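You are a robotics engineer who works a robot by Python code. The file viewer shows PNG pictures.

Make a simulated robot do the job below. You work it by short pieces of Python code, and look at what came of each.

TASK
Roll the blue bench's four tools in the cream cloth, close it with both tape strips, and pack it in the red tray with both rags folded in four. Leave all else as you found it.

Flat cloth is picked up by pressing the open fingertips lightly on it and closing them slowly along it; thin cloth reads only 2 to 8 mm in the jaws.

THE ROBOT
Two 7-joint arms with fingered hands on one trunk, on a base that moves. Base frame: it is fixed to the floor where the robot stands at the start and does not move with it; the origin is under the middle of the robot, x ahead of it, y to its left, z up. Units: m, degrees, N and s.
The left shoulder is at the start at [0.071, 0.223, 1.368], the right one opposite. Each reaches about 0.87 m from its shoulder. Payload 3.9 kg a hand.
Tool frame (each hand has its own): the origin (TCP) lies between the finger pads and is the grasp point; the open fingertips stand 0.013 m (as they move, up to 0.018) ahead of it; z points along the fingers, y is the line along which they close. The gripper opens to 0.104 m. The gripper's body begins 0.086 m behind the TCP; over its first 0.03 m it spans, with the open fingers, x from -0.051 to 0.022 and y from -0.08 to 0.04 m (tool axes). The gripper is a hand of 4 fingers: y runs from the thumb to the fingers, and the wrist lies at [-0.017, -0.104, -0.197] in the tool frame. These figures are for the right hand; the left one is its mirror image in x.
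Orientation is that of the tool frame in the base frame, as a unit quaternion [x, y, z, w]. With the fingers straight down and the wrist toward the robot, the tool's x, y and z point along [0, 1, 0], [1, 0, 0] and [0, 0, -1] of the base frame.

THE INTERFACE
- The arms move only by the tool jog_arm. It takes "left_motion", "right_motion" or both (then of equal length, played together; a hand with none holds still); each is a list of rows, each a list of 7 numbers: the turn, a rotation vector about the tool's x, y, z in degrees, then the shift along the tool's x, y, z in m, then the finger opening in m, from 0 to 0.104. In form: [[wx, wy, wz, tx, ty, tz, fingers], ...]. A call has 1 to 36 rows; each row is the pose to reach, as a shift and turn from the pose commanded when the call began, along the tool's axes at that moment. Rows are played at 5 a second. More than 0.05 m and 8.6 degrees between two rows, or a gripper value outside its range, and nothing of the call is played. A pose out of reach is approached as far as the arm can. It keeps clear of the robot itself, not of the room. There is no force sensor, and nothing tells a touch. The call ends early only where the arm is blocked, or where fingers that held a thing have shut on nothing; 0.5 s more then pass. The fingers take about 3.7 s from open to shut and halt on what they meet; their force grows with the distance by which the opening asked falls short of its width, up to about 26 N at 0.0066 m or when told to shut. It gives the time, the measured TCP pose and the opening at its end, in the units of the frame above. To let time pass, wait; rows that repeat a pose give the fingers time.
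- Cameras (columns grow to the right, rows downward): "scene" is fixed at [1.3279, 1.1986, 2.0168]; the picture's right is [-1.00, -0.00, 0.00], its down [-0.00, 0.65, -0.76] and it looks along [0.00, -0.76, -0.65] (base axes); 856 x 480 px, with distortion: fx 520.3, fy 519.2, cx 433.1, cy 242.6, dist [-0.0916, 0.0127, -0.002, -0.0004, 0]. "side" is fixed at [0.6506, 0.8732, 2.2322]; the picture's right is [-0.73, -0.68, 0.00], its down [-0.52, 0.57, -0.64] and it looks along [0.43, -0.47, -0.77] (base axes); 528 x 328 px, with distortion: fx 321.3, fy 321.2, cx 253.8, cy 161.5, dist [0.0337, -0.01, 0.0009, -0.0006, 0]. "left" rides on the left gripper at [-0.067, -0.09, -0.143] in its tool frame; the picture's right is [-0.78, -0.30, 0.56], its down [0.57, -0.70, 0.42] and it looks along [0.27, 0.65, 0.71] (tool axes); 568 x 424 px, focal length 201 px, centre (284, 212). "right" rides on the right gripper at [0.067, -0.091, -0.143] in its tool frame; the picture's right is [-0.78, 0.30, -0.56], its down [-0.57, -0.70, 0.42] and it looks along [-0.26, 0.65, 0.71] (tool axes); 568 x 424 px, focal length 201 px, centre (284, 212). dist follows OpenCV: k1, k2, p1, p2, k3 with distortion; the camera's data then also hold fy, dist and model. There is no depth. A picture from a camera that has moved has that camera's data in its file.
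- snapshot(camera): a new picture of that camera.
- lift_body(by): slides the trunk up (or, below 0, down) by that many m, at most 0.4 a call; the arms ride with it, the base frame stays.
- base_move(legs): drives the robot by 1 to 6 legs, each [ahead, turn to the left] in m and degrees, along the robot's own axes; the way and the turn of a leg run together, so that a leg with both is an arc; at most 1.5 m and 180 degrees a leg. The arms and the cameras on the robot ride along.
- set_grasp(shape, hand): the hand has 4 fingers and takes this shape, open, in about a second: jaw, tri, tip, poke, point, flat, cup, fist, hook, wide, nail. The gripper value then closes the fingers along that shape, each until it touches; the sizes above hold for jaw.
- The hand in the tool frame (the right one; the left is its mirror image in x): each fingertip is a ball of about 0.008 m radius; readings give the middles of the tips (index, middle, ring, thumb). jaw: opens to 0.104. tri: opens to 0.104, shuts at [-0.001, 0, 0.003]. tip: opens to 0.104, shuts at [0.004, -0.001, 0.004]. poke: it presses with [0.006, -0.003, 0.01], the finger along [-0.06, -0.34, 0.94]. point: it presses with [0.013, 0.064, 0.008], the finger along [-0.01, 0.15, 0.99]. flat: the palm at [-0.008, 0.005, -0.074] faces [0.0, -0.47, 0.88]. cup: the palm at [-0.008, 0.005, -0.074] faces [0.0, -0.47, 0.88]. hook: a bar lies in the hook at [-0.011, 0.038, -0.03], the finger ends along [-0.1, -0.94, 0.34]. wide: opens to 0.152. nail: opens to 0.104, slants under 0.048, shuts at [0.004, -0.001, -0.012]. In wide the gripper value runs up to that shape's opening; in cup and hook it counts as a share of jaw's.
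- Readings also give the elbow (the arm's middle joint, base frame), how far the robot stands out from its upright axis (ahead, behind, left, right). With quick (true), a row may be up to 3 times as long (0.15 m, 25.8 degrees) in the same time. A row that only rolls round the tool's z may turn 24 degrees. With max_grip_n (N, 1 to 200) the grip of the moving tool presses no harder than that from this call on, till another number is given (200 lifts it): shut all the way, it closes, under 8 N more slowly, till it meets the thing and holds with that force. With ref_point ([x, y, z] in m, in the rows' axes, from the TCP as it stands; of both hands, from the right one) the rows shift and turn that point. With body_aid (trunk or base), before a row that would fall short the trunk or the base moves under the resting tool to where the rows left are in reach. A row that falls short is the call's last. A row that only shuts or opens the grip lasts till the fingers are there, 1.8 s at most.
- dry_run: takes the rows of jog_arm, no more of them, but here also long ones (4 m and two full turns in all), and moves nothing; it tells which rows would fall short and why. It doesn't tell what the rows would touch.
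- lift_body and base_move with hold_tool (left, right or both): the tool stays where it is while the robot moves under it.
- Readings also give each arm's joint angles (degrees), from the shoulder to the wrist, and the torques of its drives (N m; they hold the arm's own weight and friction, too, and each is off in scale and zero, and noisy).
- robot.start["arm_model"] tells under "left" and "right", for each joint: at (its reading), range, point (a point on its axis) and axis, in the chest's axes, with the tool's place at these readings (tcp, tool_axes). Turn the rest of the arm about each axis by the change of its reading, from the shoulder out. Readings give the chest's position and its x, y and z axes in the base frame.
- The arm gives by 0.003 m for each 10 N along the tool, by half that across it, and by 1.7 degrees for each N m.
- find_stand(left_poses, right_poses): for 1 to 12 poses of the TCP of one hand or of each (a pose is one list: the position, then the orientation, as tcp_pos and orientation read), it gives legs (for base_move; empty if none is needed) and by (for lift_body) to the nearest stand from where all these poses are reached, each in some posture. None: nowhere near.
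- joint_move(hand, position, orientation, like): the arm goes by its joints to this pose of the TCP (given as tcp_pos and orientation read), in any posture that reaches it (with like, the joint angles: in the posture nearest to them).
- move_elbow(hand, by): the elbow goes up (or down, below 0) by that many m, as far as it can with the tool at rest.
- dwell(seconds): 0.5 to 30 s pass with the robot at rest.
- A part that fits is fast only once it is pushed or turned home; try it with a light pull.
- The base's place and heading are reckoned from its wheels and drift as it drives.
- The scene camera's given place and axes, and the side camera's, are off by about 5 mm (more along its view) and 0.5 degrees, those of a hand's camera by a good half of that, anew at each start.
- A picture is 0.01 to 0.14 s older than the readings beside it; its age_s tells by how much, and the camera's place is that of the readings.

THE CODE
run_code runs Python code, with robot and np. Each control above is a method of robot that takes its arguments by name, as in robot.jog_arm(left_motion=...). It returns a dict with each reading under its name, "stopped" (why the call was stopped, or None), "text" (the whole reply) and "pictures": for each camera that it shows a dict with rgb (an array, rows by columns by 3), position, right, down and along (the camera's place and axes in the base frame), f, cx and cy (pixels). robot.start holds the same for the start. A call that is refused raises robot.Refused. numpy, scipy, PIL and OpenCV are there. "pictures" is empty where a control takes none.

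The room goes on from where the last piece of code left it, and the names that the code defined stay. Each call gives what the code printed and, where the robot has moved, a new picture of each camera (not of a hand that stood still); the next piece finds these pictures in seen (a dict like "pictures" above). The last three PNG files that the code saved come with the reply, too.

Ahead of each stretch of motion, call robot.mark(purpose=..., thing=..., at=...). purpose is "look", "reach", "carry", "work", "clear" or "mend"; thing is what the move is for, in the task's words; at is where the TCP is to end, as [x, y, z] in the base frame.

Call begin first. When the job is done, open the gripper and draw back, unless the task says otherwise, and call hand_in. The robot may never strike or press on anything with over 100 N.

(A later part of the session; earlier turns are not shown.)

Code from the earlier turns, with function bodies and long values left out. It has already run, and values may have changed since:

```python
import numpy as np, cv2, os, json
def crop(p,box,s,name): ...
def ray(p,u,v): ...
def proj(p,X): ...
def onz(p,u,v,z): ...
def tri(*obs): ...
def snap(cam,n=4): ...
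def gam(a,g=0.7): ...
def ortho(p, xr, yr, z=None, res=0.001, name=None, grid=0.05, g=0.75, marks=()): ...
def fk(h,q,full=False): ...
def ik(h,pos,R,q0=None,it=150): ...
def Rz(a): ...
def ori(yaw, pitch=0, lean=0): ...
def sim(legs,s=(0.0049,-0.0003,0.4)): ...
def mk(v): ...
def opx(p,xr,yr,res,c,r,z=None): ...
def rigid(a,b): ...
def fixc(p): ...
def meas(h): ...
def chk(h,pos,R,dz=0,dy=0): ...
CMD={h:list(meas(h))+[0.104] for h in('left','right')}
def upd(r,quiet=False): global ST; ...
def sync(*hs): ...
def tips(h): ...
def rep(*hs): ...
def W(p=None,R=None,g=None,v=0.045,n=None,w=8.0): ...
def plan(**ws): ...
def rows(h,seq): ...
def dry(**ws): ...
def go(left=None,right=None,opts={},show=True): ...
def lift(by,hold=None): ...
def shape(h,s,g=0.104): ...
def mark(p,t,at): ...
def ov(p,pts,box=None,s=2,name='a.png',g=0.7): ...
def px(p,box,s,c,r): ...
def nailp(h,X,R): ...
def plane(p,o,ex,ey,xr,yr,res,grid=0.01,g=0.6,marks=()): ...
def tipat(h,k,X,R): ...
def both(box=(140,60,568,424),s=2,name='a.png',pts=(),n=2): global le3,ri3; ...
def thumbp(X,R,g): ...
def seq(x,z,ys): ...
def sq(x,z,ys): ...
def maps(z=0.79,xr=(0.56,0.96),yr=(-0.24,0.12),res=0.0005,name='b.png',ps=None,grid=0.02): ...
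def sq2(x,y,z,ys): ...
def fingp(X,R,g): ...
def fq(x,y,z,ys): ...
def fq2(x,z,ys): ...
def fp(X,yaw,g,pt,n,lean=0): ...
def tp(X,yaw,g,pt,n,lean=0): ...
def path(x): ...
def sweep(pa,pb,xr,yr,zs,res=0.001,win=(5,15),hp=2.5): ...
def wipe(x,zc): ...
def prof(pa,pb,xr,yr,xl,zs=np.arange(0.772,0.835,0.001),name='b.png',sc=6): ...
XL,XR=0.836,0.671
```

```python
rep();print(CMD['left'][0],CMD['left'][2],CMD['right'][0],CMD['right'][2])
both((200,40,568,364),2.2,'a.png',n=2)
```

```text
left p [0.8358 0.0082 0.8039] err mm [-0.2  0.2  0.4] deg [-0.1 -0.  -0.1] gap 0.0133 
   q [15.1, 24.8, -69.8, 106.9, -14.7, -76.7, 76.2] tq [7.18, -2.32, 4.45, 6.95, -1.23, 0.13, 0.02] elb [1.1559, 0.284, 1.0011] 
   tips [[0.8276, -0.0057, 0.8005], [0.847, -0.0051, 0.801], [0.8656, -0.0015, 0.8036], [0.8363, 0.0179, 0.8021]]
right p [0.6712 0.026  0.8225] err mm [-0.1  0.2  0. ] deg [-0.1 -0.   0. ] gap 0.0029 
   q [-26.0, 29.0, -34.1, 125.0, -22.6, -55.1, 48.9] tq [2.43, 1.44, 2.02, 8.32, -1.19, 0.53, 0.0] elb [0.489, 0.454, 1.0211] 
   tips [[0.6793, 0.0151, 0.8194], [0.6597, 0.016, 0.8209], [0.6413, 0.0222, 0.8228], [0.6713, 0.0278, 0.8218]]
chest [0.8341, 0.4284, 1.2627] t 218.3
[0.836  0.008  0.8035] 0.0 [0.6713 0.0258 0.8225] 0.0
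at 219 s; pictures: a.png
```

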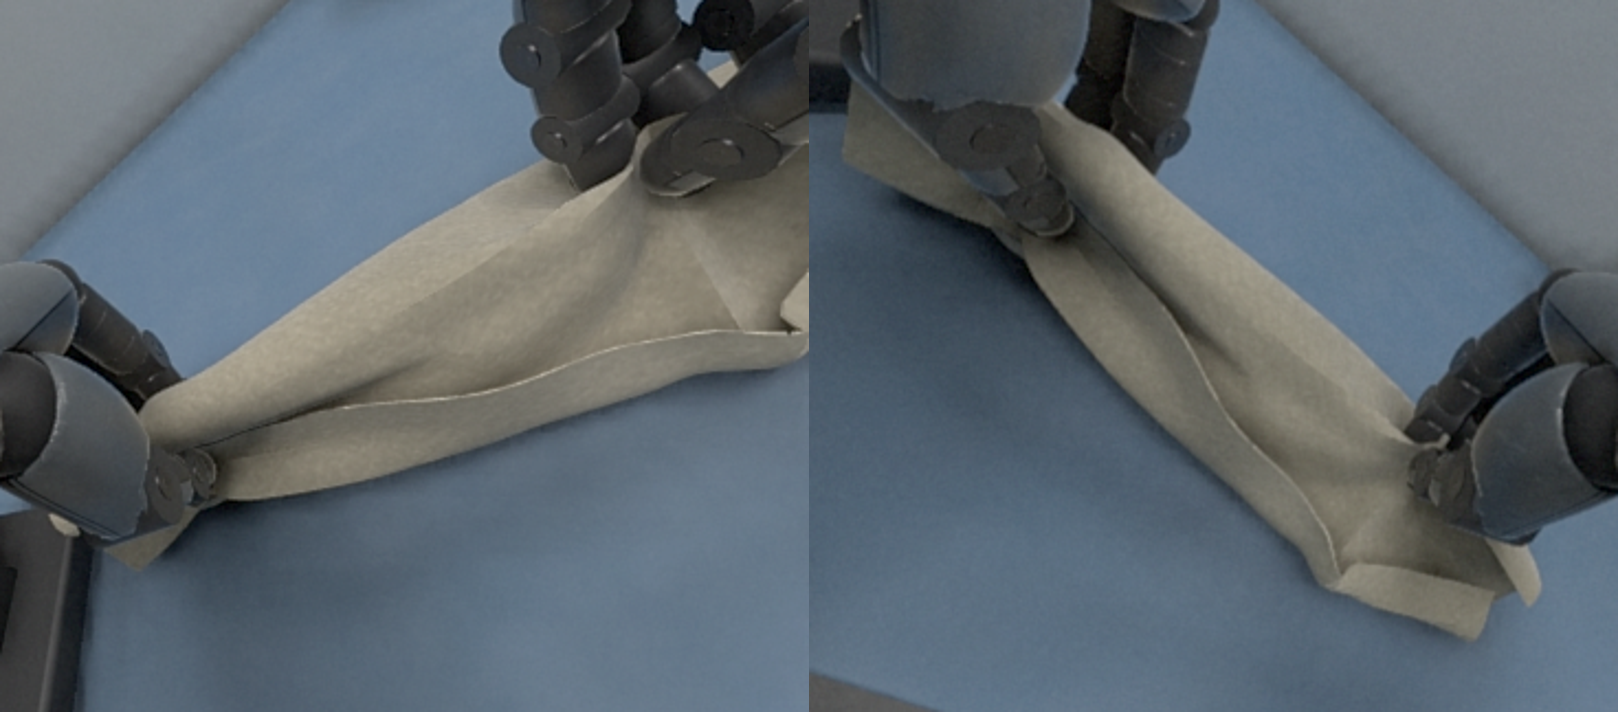

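```python
mark('work','cream cloth roll',(0.75,0.015,0.845))
go(left=[W((XL,0.010,0.812),ori(-90,1),0.0,n=2),W((XL-0.003,0.012,0.838),ori(-90,1),0.0,n=4)],right=[W((XR-0.002,0.024,0.833),ori(-90,4),0.0,n=2),W((XR-0.005,0.018,0.86),ori(-90,2),0.0,n=4)],opts=dict(max_grip_n=22))
both((200,40,568,400),2.2,'a.png',n=2)
```

```text
left joints allow a turn about the tool's z of: [260.0, -20.0]|right joints allow a turn about the tool's z of: [20.0, -300.0]
left p [0.8331 0.0125 0.8383] err mm [0.1 0.5 0.3] deg [-0.1 -0.  -0. ] gap 0.0065 
   q [15.9, 24.9, -69.1, 112.5, -13.4, -82.3, 74.3] tq [6.86, -2.08, 4.31, 7.1, -1.31, 0.19, -0.07] elb [1.1569, 0.2791, 1.0031] 
   tips [[0.8251, 0.001, 0.8345], [0.8435, 0.0035, 0.8367], [0.8635, 0.008, 0.8384], [0.8325, 0.0175, 0.8387]]
right p [0.666  0.0184 0.86  ] err mm [0.  0.4 0. ] deg [0.1 0.  0.1] gap 0.0029 
   q [-21.7, 30.6, -31.8, 131.6, -12.2, -66.7, 43.6] tq [3.75, 1.65, 2.71, 8.25, -1.39, 0.56, -0.02] elb [0.48, 0.43, 1.018] 
   tips [[0.6741, 0.0078, 0.8562], [0.6545, 0.0085, 0.8576], [0.6361, 0.0145, 0.8599], [0.6661, 0.0203, 0.8594]]
chest [0.8341, 0.4279, 1.2629] t 221.0
at 222 s; pictures: scene, right, left, side, a.png
```

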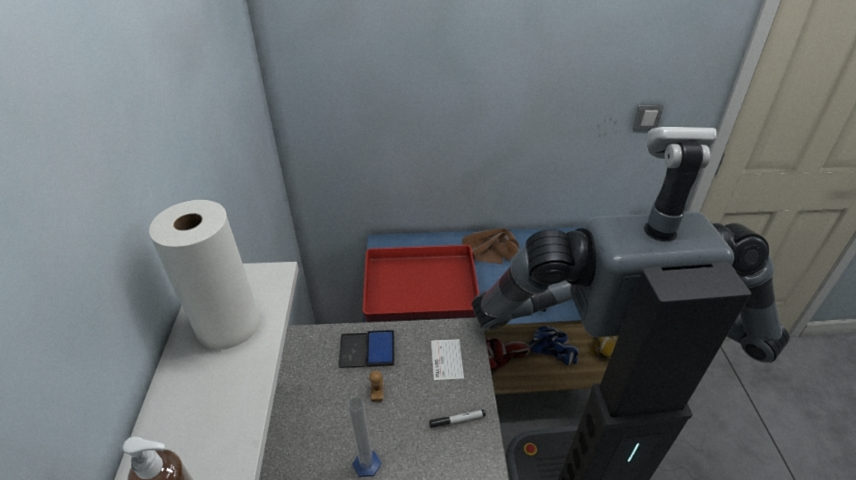

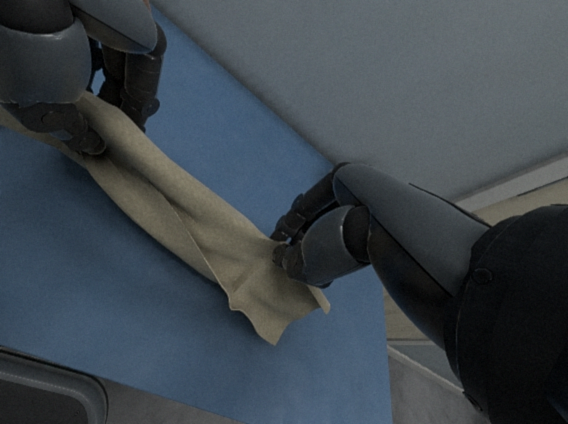

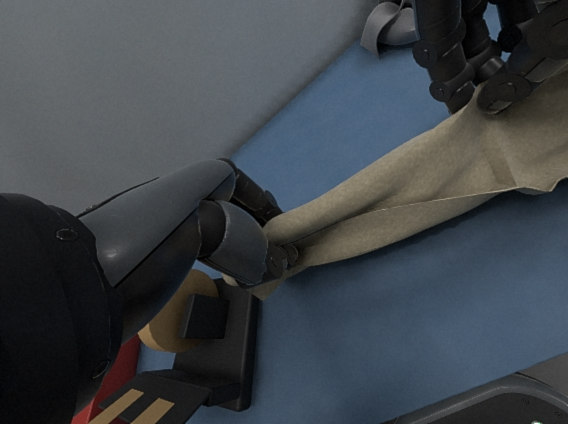

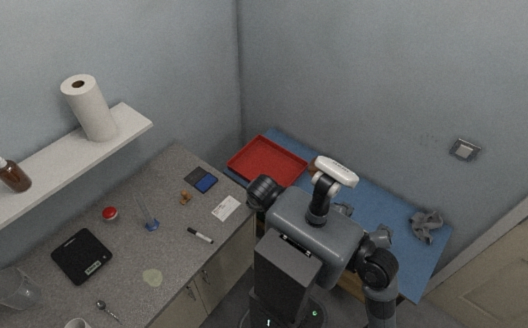

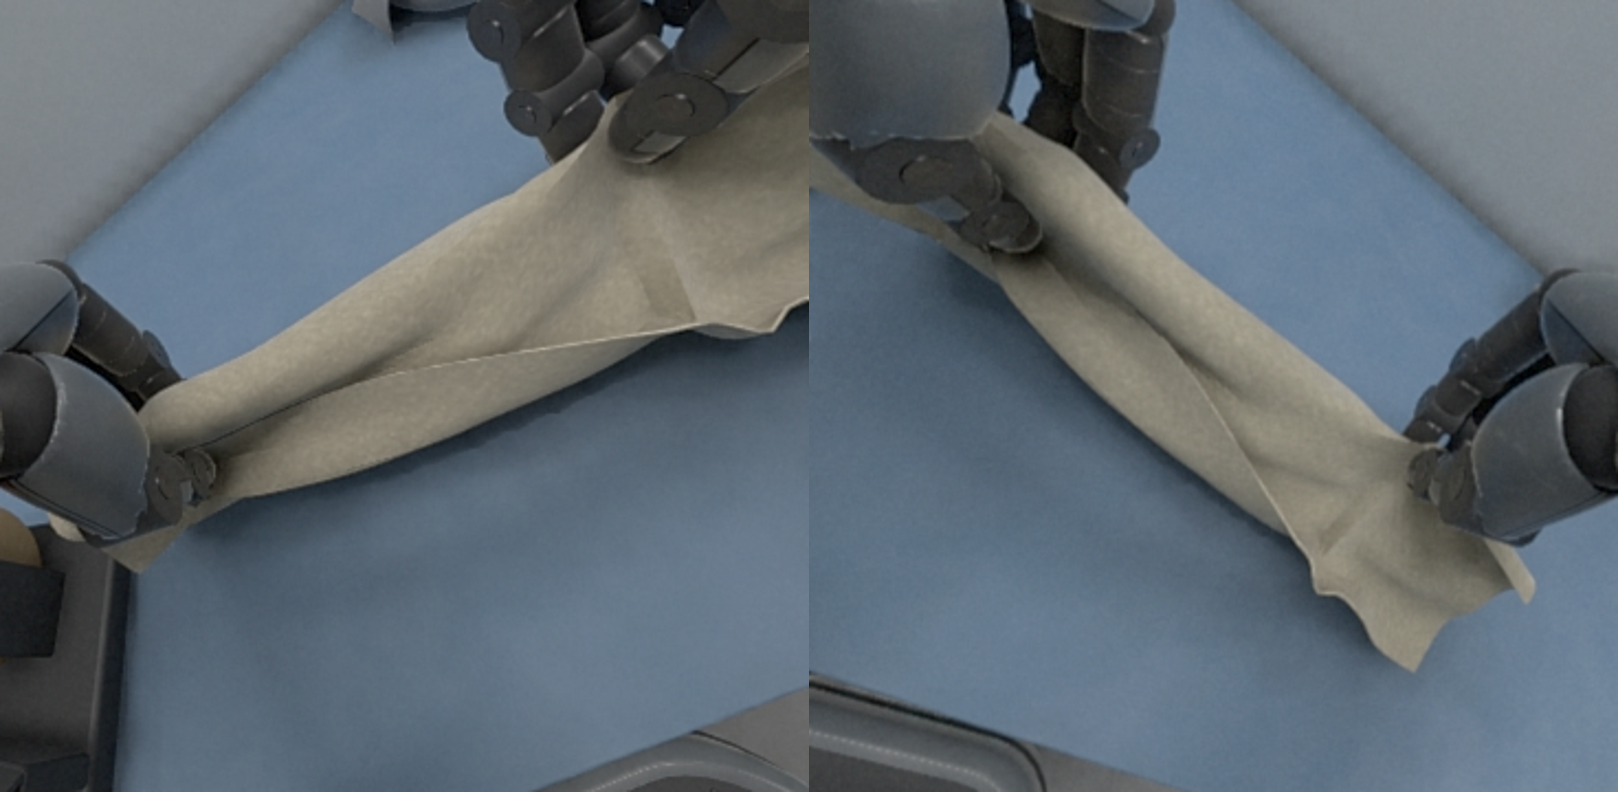

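```python
le3=snap('left',6);ri3=snap('right',6)
ov(ri3,[],(200,210,360,370),6,'a.png',g=0.7);ov(le3,[],(190,190,360,340),6,'b.png',g=0.7)
s=snap('side',4);ov(s,[],(300,170,470,300),6,'c.png',g=0.8)
```

```text
at 222 s; pictures: a.png, b.png, c.png
```

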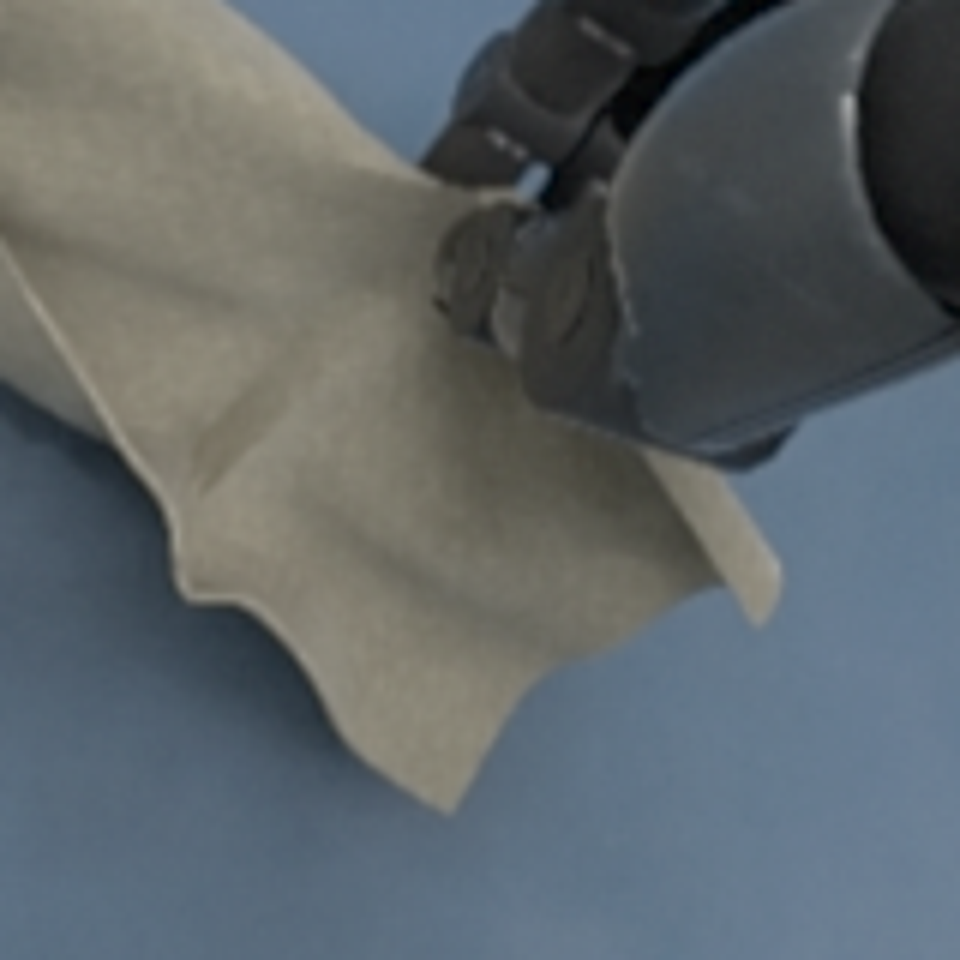

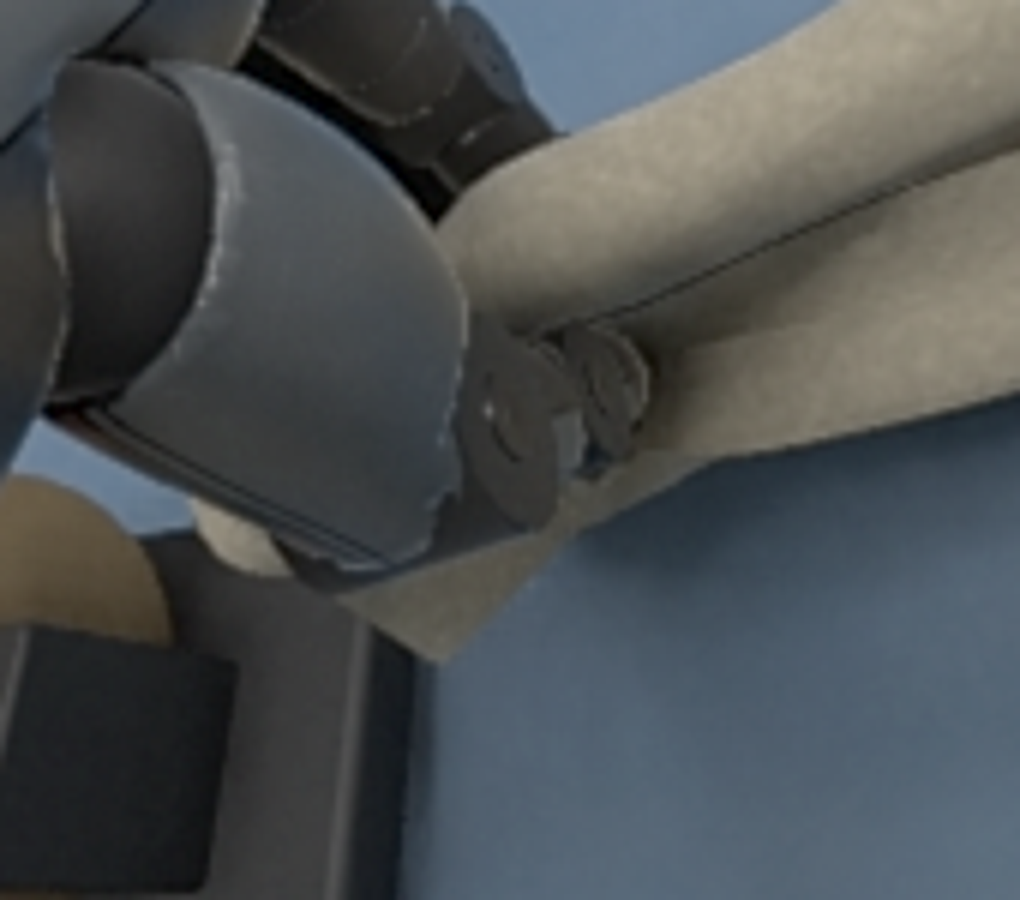

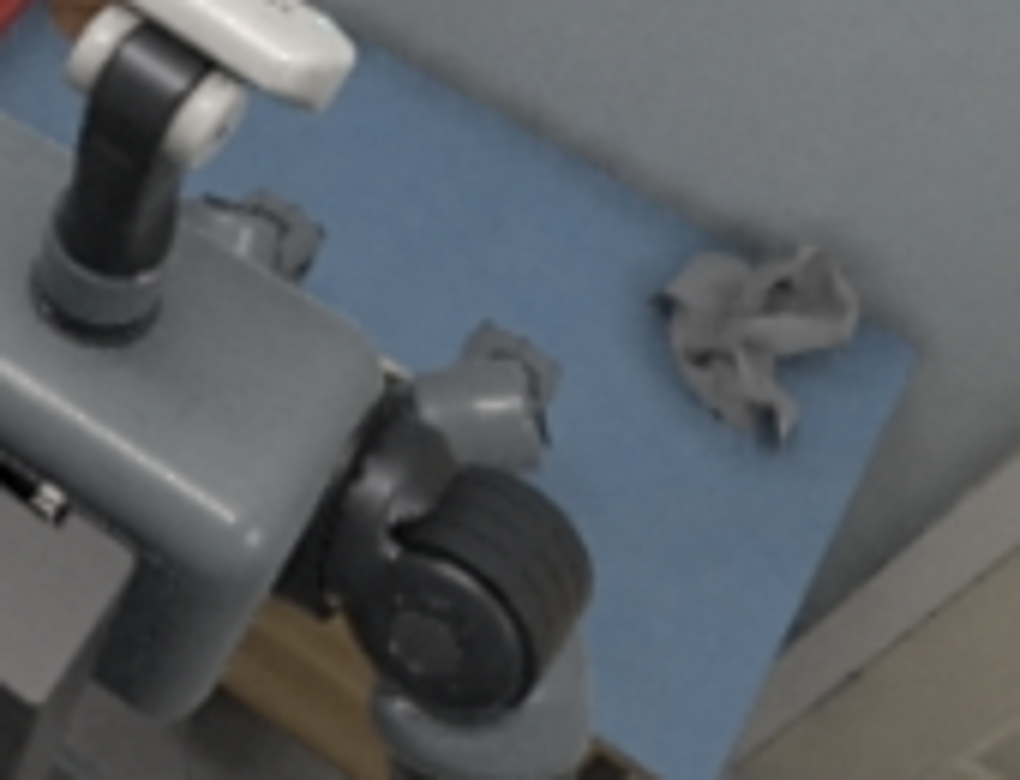

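```python
XL,XR=0.826,0.659
go(left=[W((XL,0.03,0.826),ori(-90,-3),0.0,n=3),W((XL,0.018,0.818),ori(-90,-20),0.0,n=3),W((XL,0.003,0.810),ori(-90,-35),0.0,n=3)],
   right=[W((XR,0.032,0.846),ori(-90,-3),0.0,n=3),W((XR,0.012,0.835),ori(-90,-20),0.0,n=3),W((XR,-0.010,0.819),ori(-90,-35),0.0,n=3)],opts=dict(max_grip_n=22))
both((160,40,568,424),2,'a.png',n=2)
```

```text
left joints allow a turn about the tool's z of: [120.0, -20.0]|right joints allow a turn about the tool's z of: [10.0, -140.0]
left p [0.8258 0.0031 0.8105] err mm [-0.2  0.1  0.5] deg [ 0.  -0.1 -0.3] gap 0.005 
   q [25.9, 11.4, -52.9, 92.7, 25.9, -96.4, 57.3] tq [10.56, -2.69, 4.31, 6.78, -0.98, 0.14, 0.01] elb [1.09, 0.221, 1.0122] 
   tips [[0.8185, -0.0026, 0.801], [0.8374, -0.0024, 0.8027], [0.8562, -0.0007, 0.808], [0.8266, 0.0063, 0.8122]]
right p [ 0.6595 -0.0093  0.8195] err mm [0.5 0.7 0.5] deg [ 0.  -0.1  0.1] gap 0.0029 
   q [5.8, 24.6, -24.9, 107.9, 24.2, -99.5, 34.4] tq [9.75, 3.26, 3.68, 7.22, -1.01, 0.14, 0.0] elb [0.5101, 0.284, 0.999] 
   tips [[0.6676, -0.0155, 0.8101], [0.648, -0.0158, 0.8116], [0.6296, -0.0123, 0.8171], [0.6596, -0.0075, 0.8202]]
chest [0.834, 0.429, 1.2632] t 224.1
at 225 s; pictures: scene, right, left, side, a.png
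```

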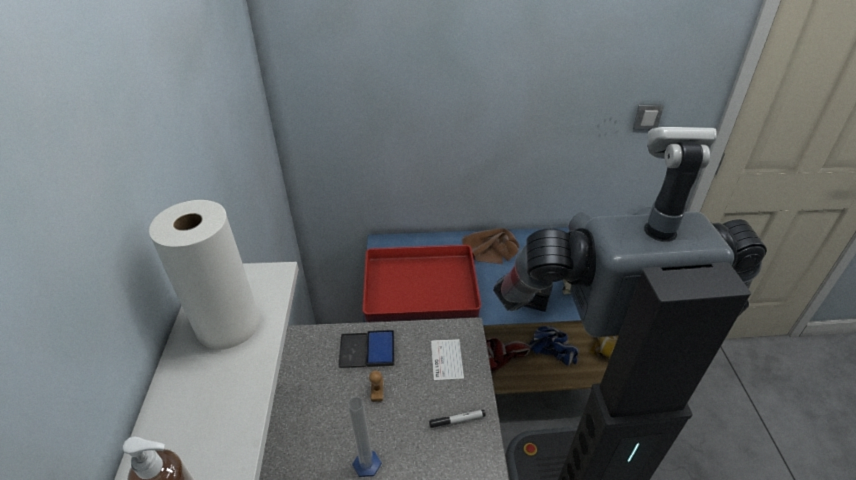

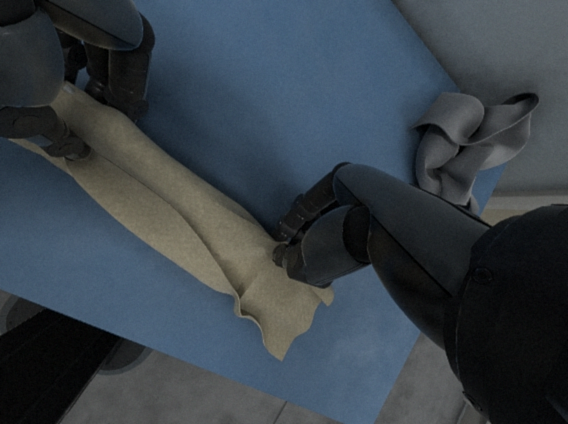

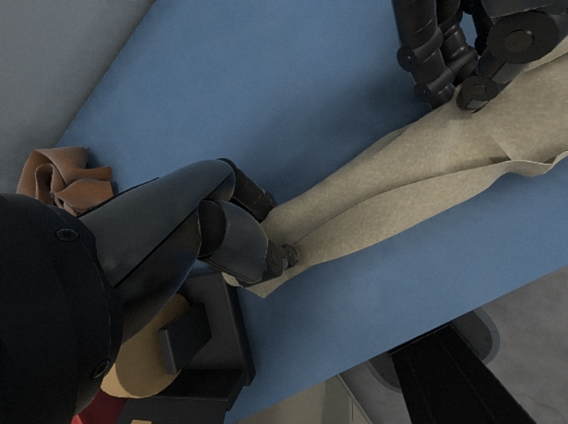

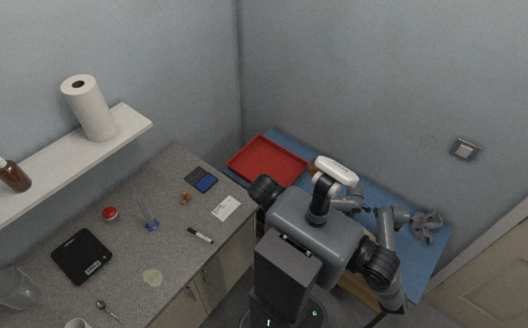

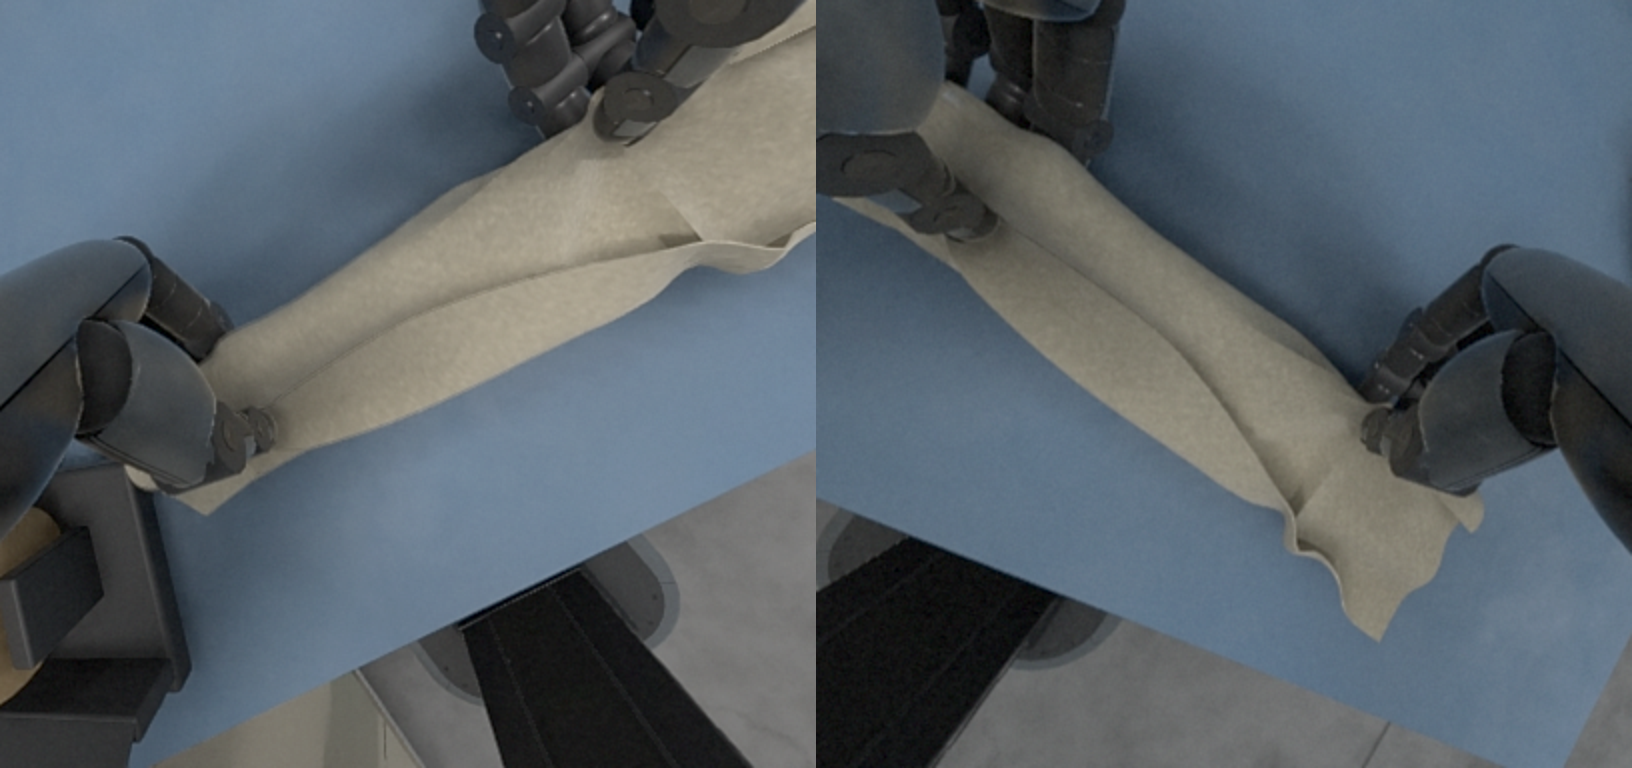

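```python
le3=snap('left',10);ri3=snap('right',10)
prof(le3,ri3,(0.65,0.83),(-0.06,0.09),(0.80,0.77,0.74,0.71,0.685),name='a.png')
maps(0.805,(0.54,0.92),(-0.08,0.12),res=0.0005,name='b.png')
```

```text
at 231 s; pictures: a.png, b.png
```

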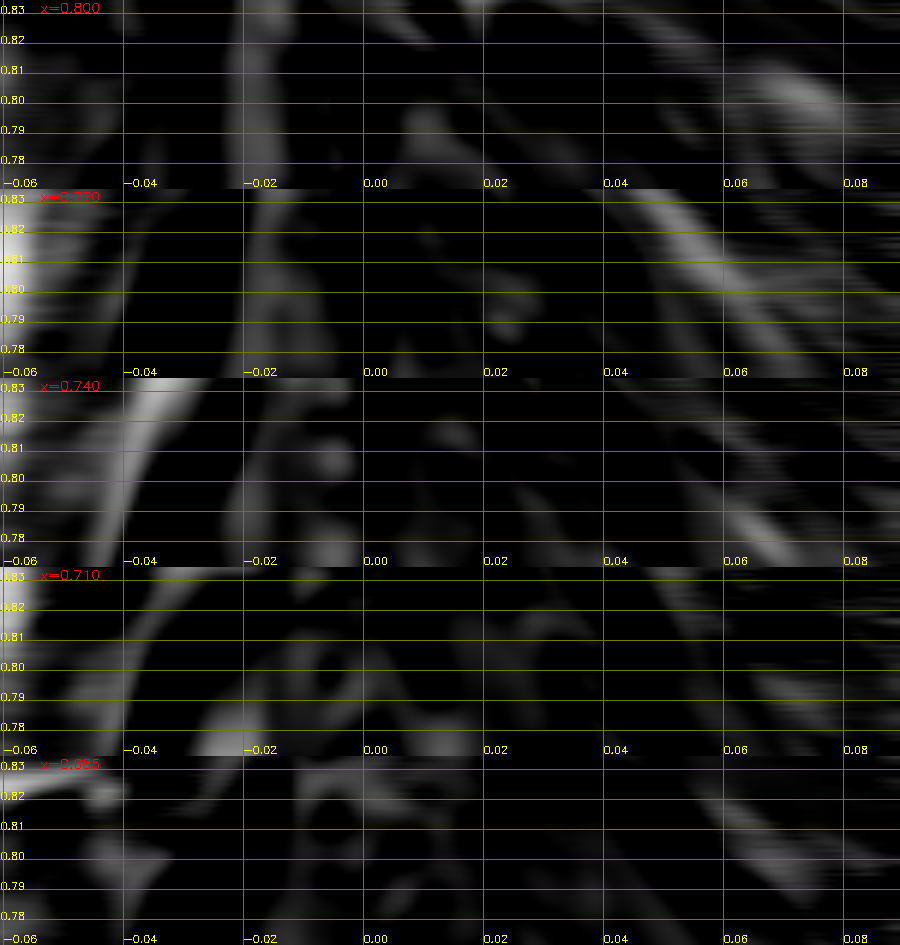

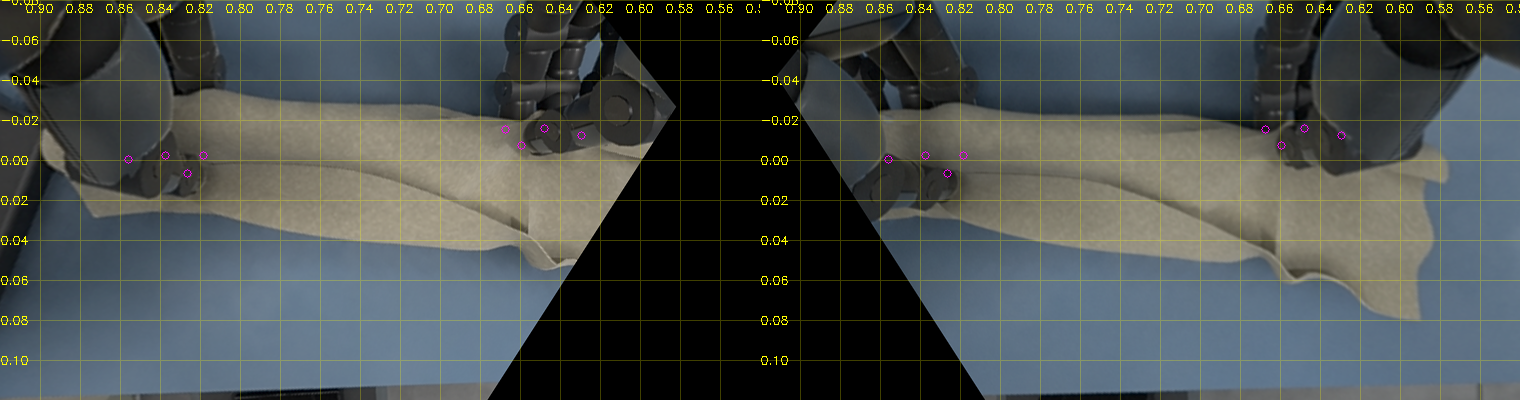

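```python
go(left=[W((XL,-0.012,0.805),ori(-90,-44),0.0,n=2),W((XL,-0.026,0.8005),ori(-90,-50),0.0,n=2)],
   right=[W((XR,-0.032,0.812),ori(-90,-42),0.0,n=2),W((XR,-0.05,0.801),ori(-90,-46),0.0,n=2)],opts=dict(max_grip_n=22))
both((160,40,568,424),2,'a.png',n=2)
maps(0.80,(0.54,0.92),(-0.10,0.10),res=0.0005,name='b.png')
```

```text
left joints allow a turn about the tool's z of: [80.0, -20.0]|right joints allow a turn about the tool's z of: [10.0, -90.0]
left p [ 0.8257 -0.0262  0.801 ] err mm [-0.3 -0.2  0.5] deg [ 0.3 -0.1 -0.2] gap 0.0032 
   q [42.4, 9.9, -55.7, 71.0, 51.2, -94.6, 54.1] tq [13.3, -0.35, 5.41, 5.31, -0.78, -0.09, -0.03] elb [1.07, 0.152, 1.061] 
   tips [[0.8184, -0.0292, 0.7903], [0.8374, -0.0288, 0.7926], [0.8554, -0.0288, 0.7977], [0.8256, -0.0222, 0.8044]]
right p [ 0.6594 -0.0502  0.801 ] err mm [ 0.4 -0.2  0. ] deg [-0.1 -0.2  0.1] gap 0.0029 
   q [19.3, 21.4, -24.6, 86.8, 32.2, -102.6, 30.8] tq [13.02, 4.06, 4.0, 6.79, -0.96, -0.02, -0.06] elb [0.5351, 0.215, 1.0152] 
   tips [[0.6675, -0.0545, 0.7906], [0.648, -0.0537, 0.7922], [0.6295, -0.0527, 0.7981], [0.6595, -0.0485, 0.802]]
chest [0.834, 0.4277, 1.2629] t 234.4
at 235 s; pictures: scene, right, left, side, a.png, b.png
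```

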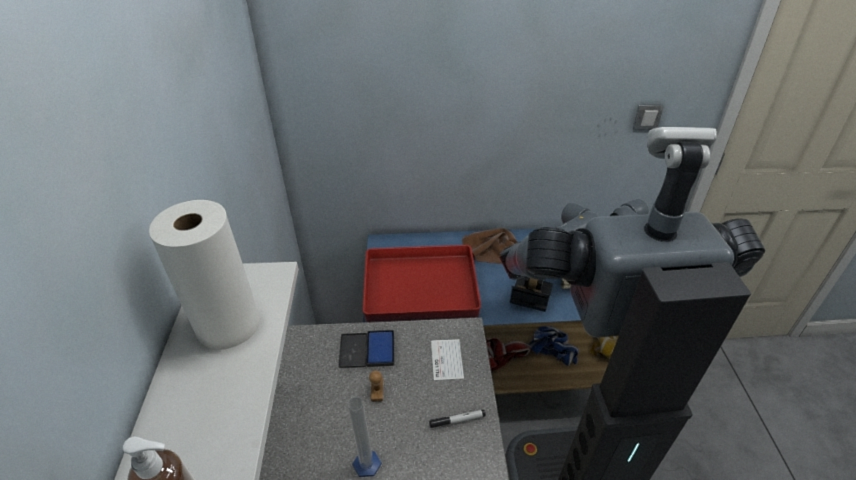

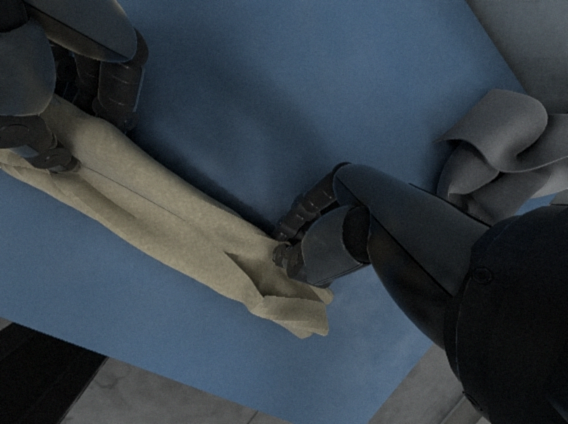

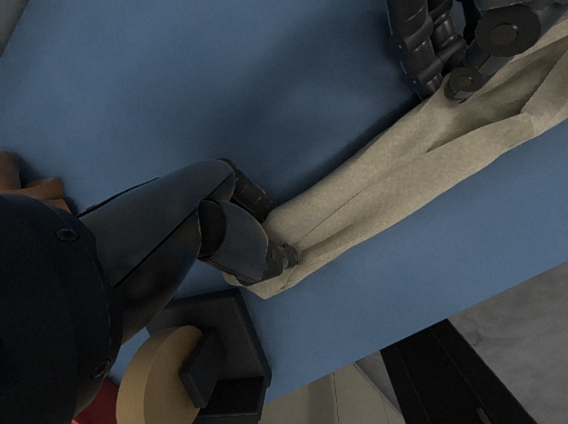

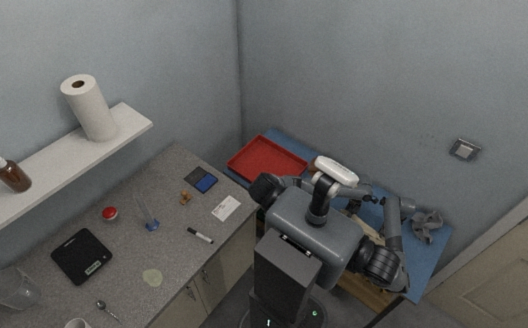

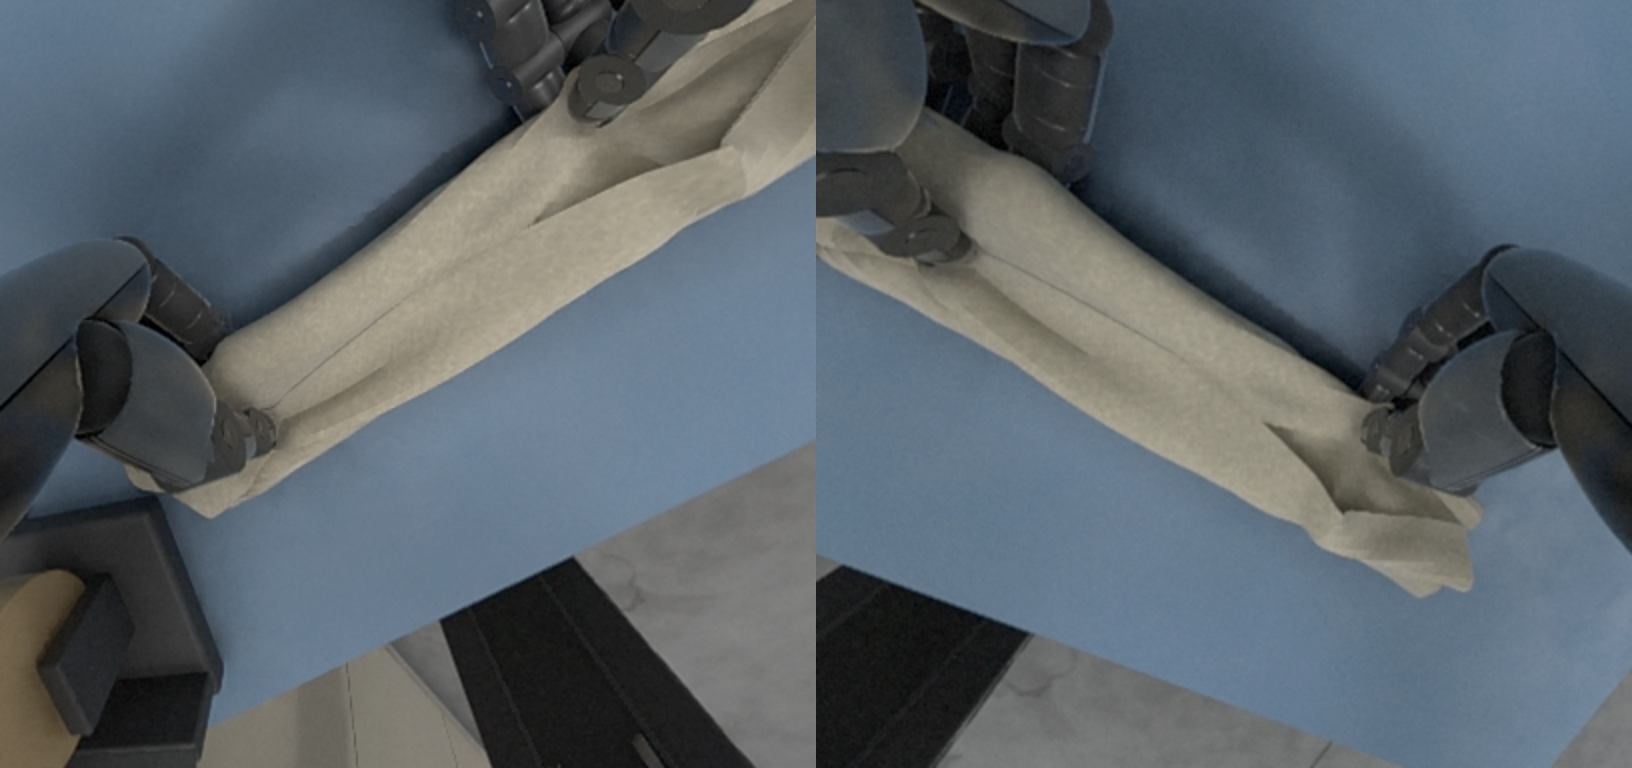

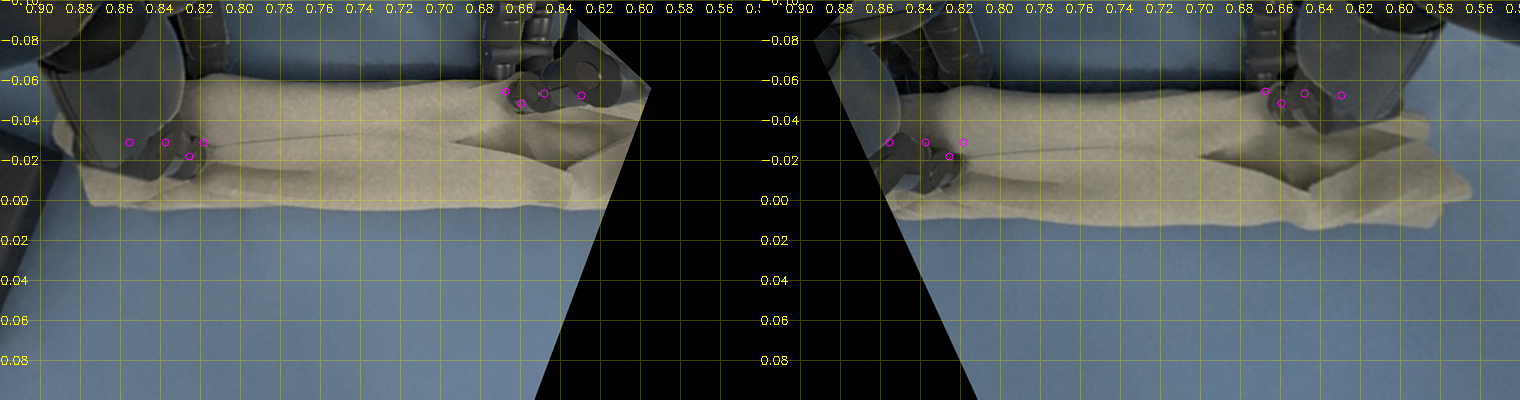

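```python
le3=snap('left',6);ri3=snap('right',6)
ov(ri3,[],(0,90,350,350),4,'a.png',g=0.8);ov(le3,[],(215,20,568,310),4,'b.png',g=0.9)
```

```text
at 240 s; pictures: a.png, b.png
```

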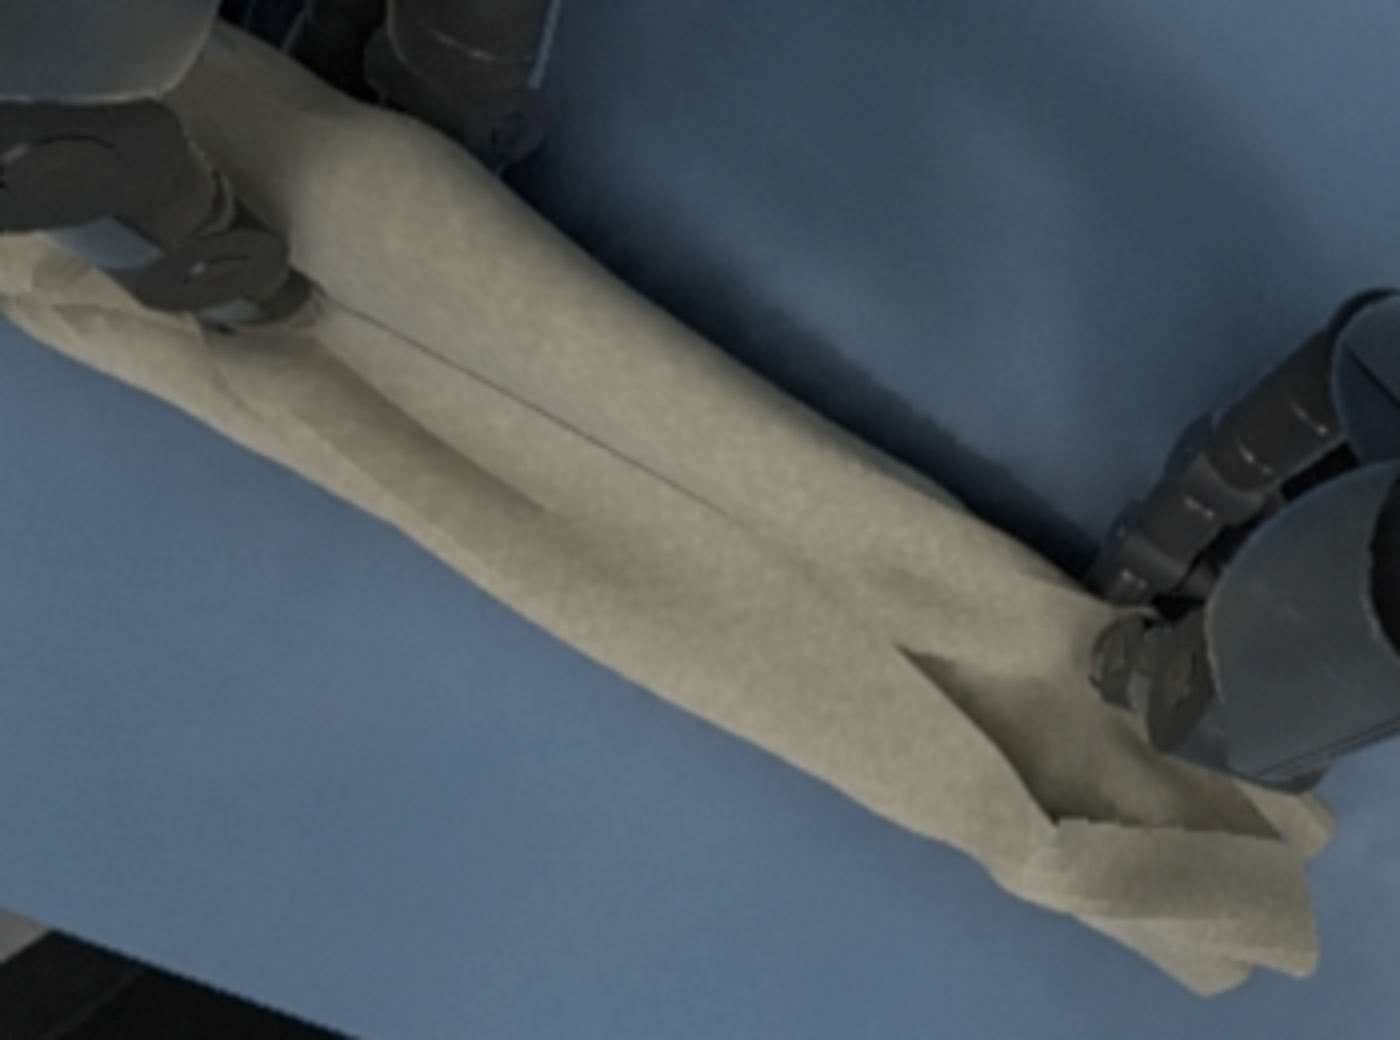

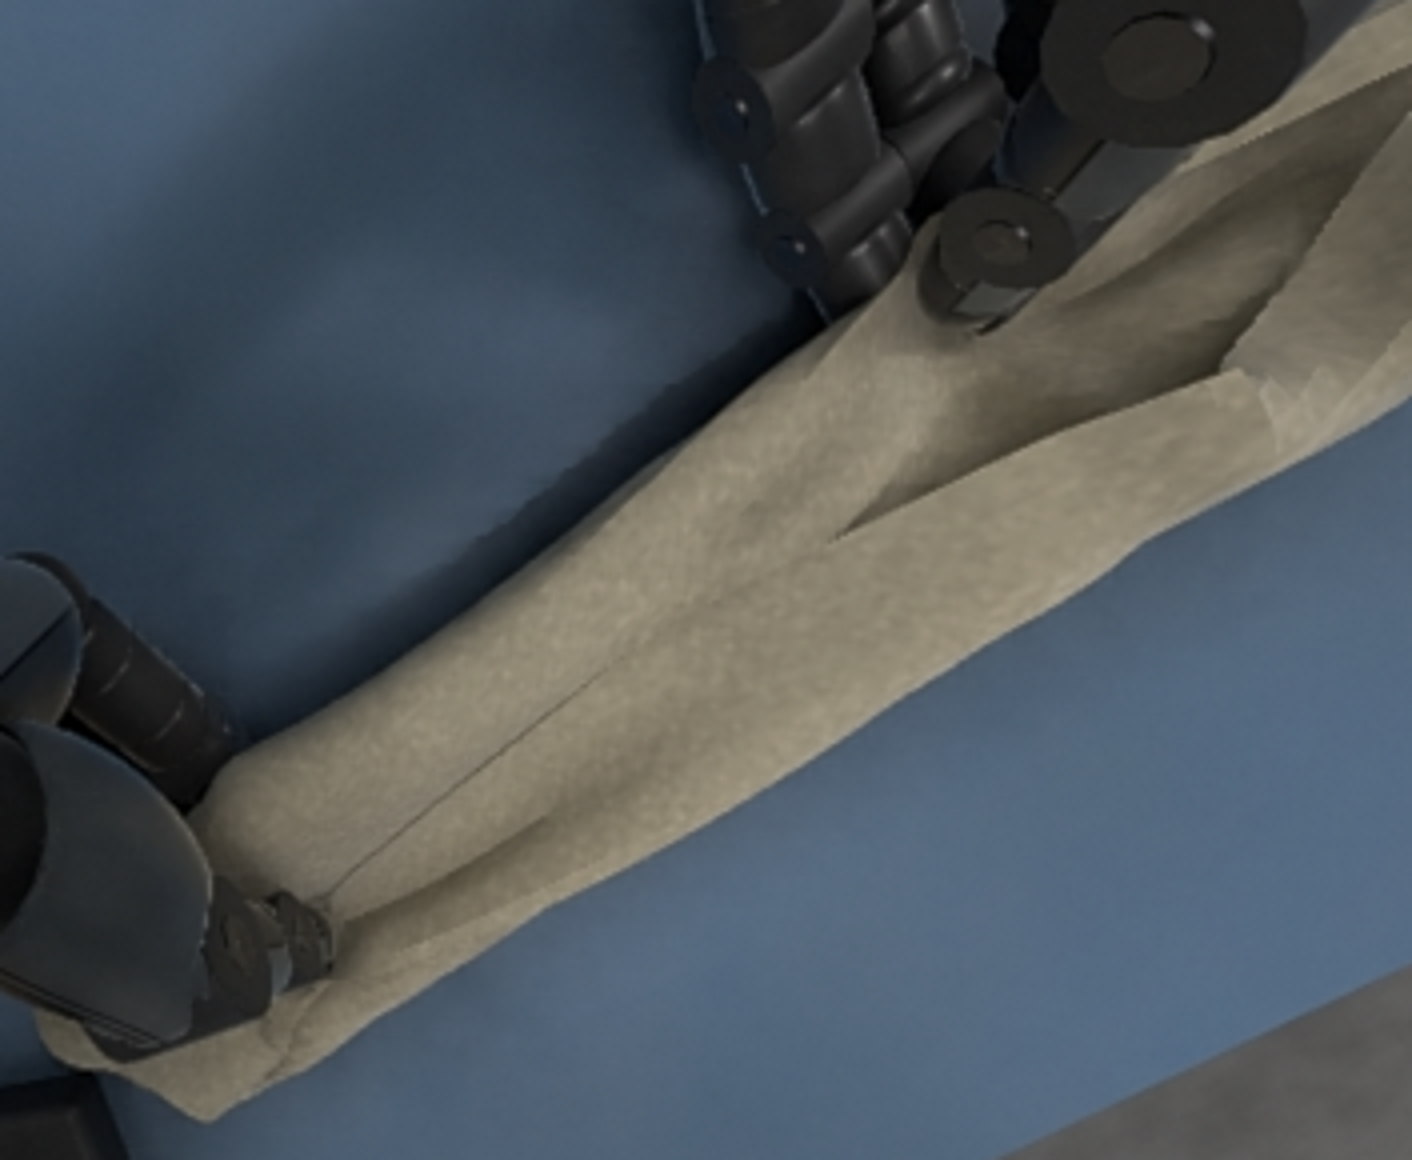

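```python
A=lambda c,r:px(ri3,(0,90),4,c,r);B=lambda c,r:px(le3,(215,20),4,c,r)
print(tri(A(1057,820),B(1222,370)));print(tri(A(897,647),B(830,542)));print(tri(A(550,510),B(555,815)))
print(tri(A(1003,885),B(1275,455)))
print('thumbs',tri(A(1120,660),B(960,290)),tips('right')[3],tri(A(290,305),B(305,945)),tips('left')[3])
```

```text
(array([ 0.6682, -0.0302,  0.8437]), [0.0018, 0.0018])
(array([ 0.705 , -0.034 ,  0.8253]), [0.002, 0.002])
(array([ 0.7626, -0.0222,  0.8254]), [0.0009, 0.0009])
(array([ 0.6721, -0.0201,  0.8502]), [0.0024, 0.0024])
thumbs (array([ 0.6617, -0.0496,  0.8038]), [0.0028, 0.0028]) [ 0.6595 -0.0485  0.802 ] (array([ 0.8308, -0.0116,  0.7831]), [0.0017, 0.0017]) [ 0.8256 -0.0222  0.8044]
at 240 s; pictures: none, as the robot has not moved
```

```python
def shifted(p,d):
    q=dict(p);q['position']=np.array(p['position'])+np.array(d);return q
def align(pa,pb,xr,yr,zs,ds=np.arange(-0.007,0.0071,0.001)):
    best=[]
    for d in ds:
        xs,ys,C=sweep(shifted(pa,(0,d/2,0)),shifted(pb,(0,-d/2,0)),xr,yr,zs[::2],win=(7,13))
        best.append(C.max(0).mean())
    d=ds[int(np.argmax(best))];print('dy',round(d,4),np.round(best,2));return shifted(pa,(0,d/2,0)),shifted(pb,(0,-d/2,0))
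le3=snap('left',8);ri3=snap('right',8)
zs=np.arange(0.775,0.86,0.001)
la,ra=align(le3,ri3,(0.70,0.79),(-0.05,-0.015),zs)
prof(la,ra,(0.65,0.83),(-0.08,0.03),(0.79,0.76,0.73,0.70),zs=zs,name='a.png')
```

```text
dy 0.004 [0.21 0.17 0.2  0.22 0.25 0.3  0.45 0.55 0.71 0.75 0.77 0.81 0.64 0.58 0.55]
at 245 s; pictures: a.png
```

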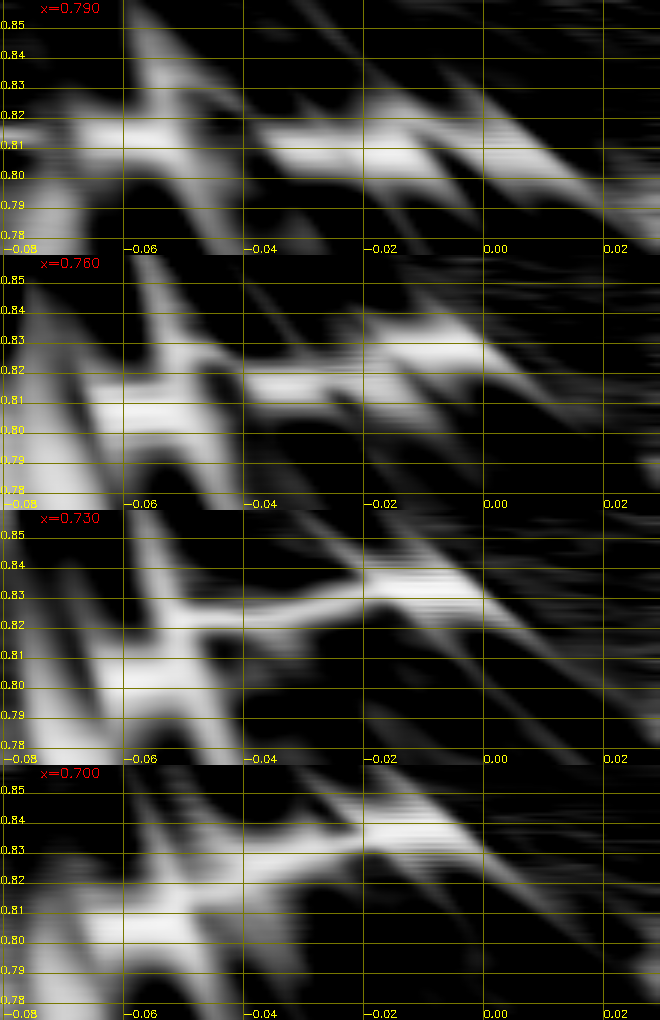

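```python
def span(x,F,T,n,lean=0):
    # fingertip centre F=(y,z), thumb centre T=(y,z), yaw -90
    d=np.array(T,float)-np.array(F,float);g=np.linalg.norm(d)-0.016;pt=np.degrees(np.arctan2(-d[1],d[0]))
    return tp((x,T[0],T[1]),-90,float(np.clip(g,0,0.104)),pt,n,lean)
mark('work','cream cloth tail',(XR,-0.01,0.80))
go(right=[span(XR,(-0.056,0.792),(-0.028,0.819),4),span(XR,(-0.060,0.792),(-0.008,0.826),4),span(XR,(-0.063,0.792),(0.014,0.822),3),span(XR,(-0.065,0.792),(0.036,0.805),4)])
both((160,40,568,424),2,'a.png',n=2)
```

```text
right joints allow a turn about the tool's z of: [70.0, -180.0]
right p [ 0.6597 -0.0145  0.8027] err mm [0.7 0.4 1.2] deg [ 0.1  0.  -0.1] gap 0.0871 
   q [-11.0, 28.8, -30.4, 117.8, -0.2, -69.6, 40.8] tq [5.3, 2.46, 3.15, 7.15, -1.06, 0.2, -0.08] elb [0.487, 0.3742, 1.0029] 
   tips [[0.6701, -0.0636, 0.7921], [0.6486, -0.0648, 0.7922], [0.6259, -0.0636, 0.7961], [0.6601, 0.0392, 0.8083]]
chest [0.834, 0.4284, 1.2631] t 248.3
at 249 s; pictures: scene, right, side, a.png
```

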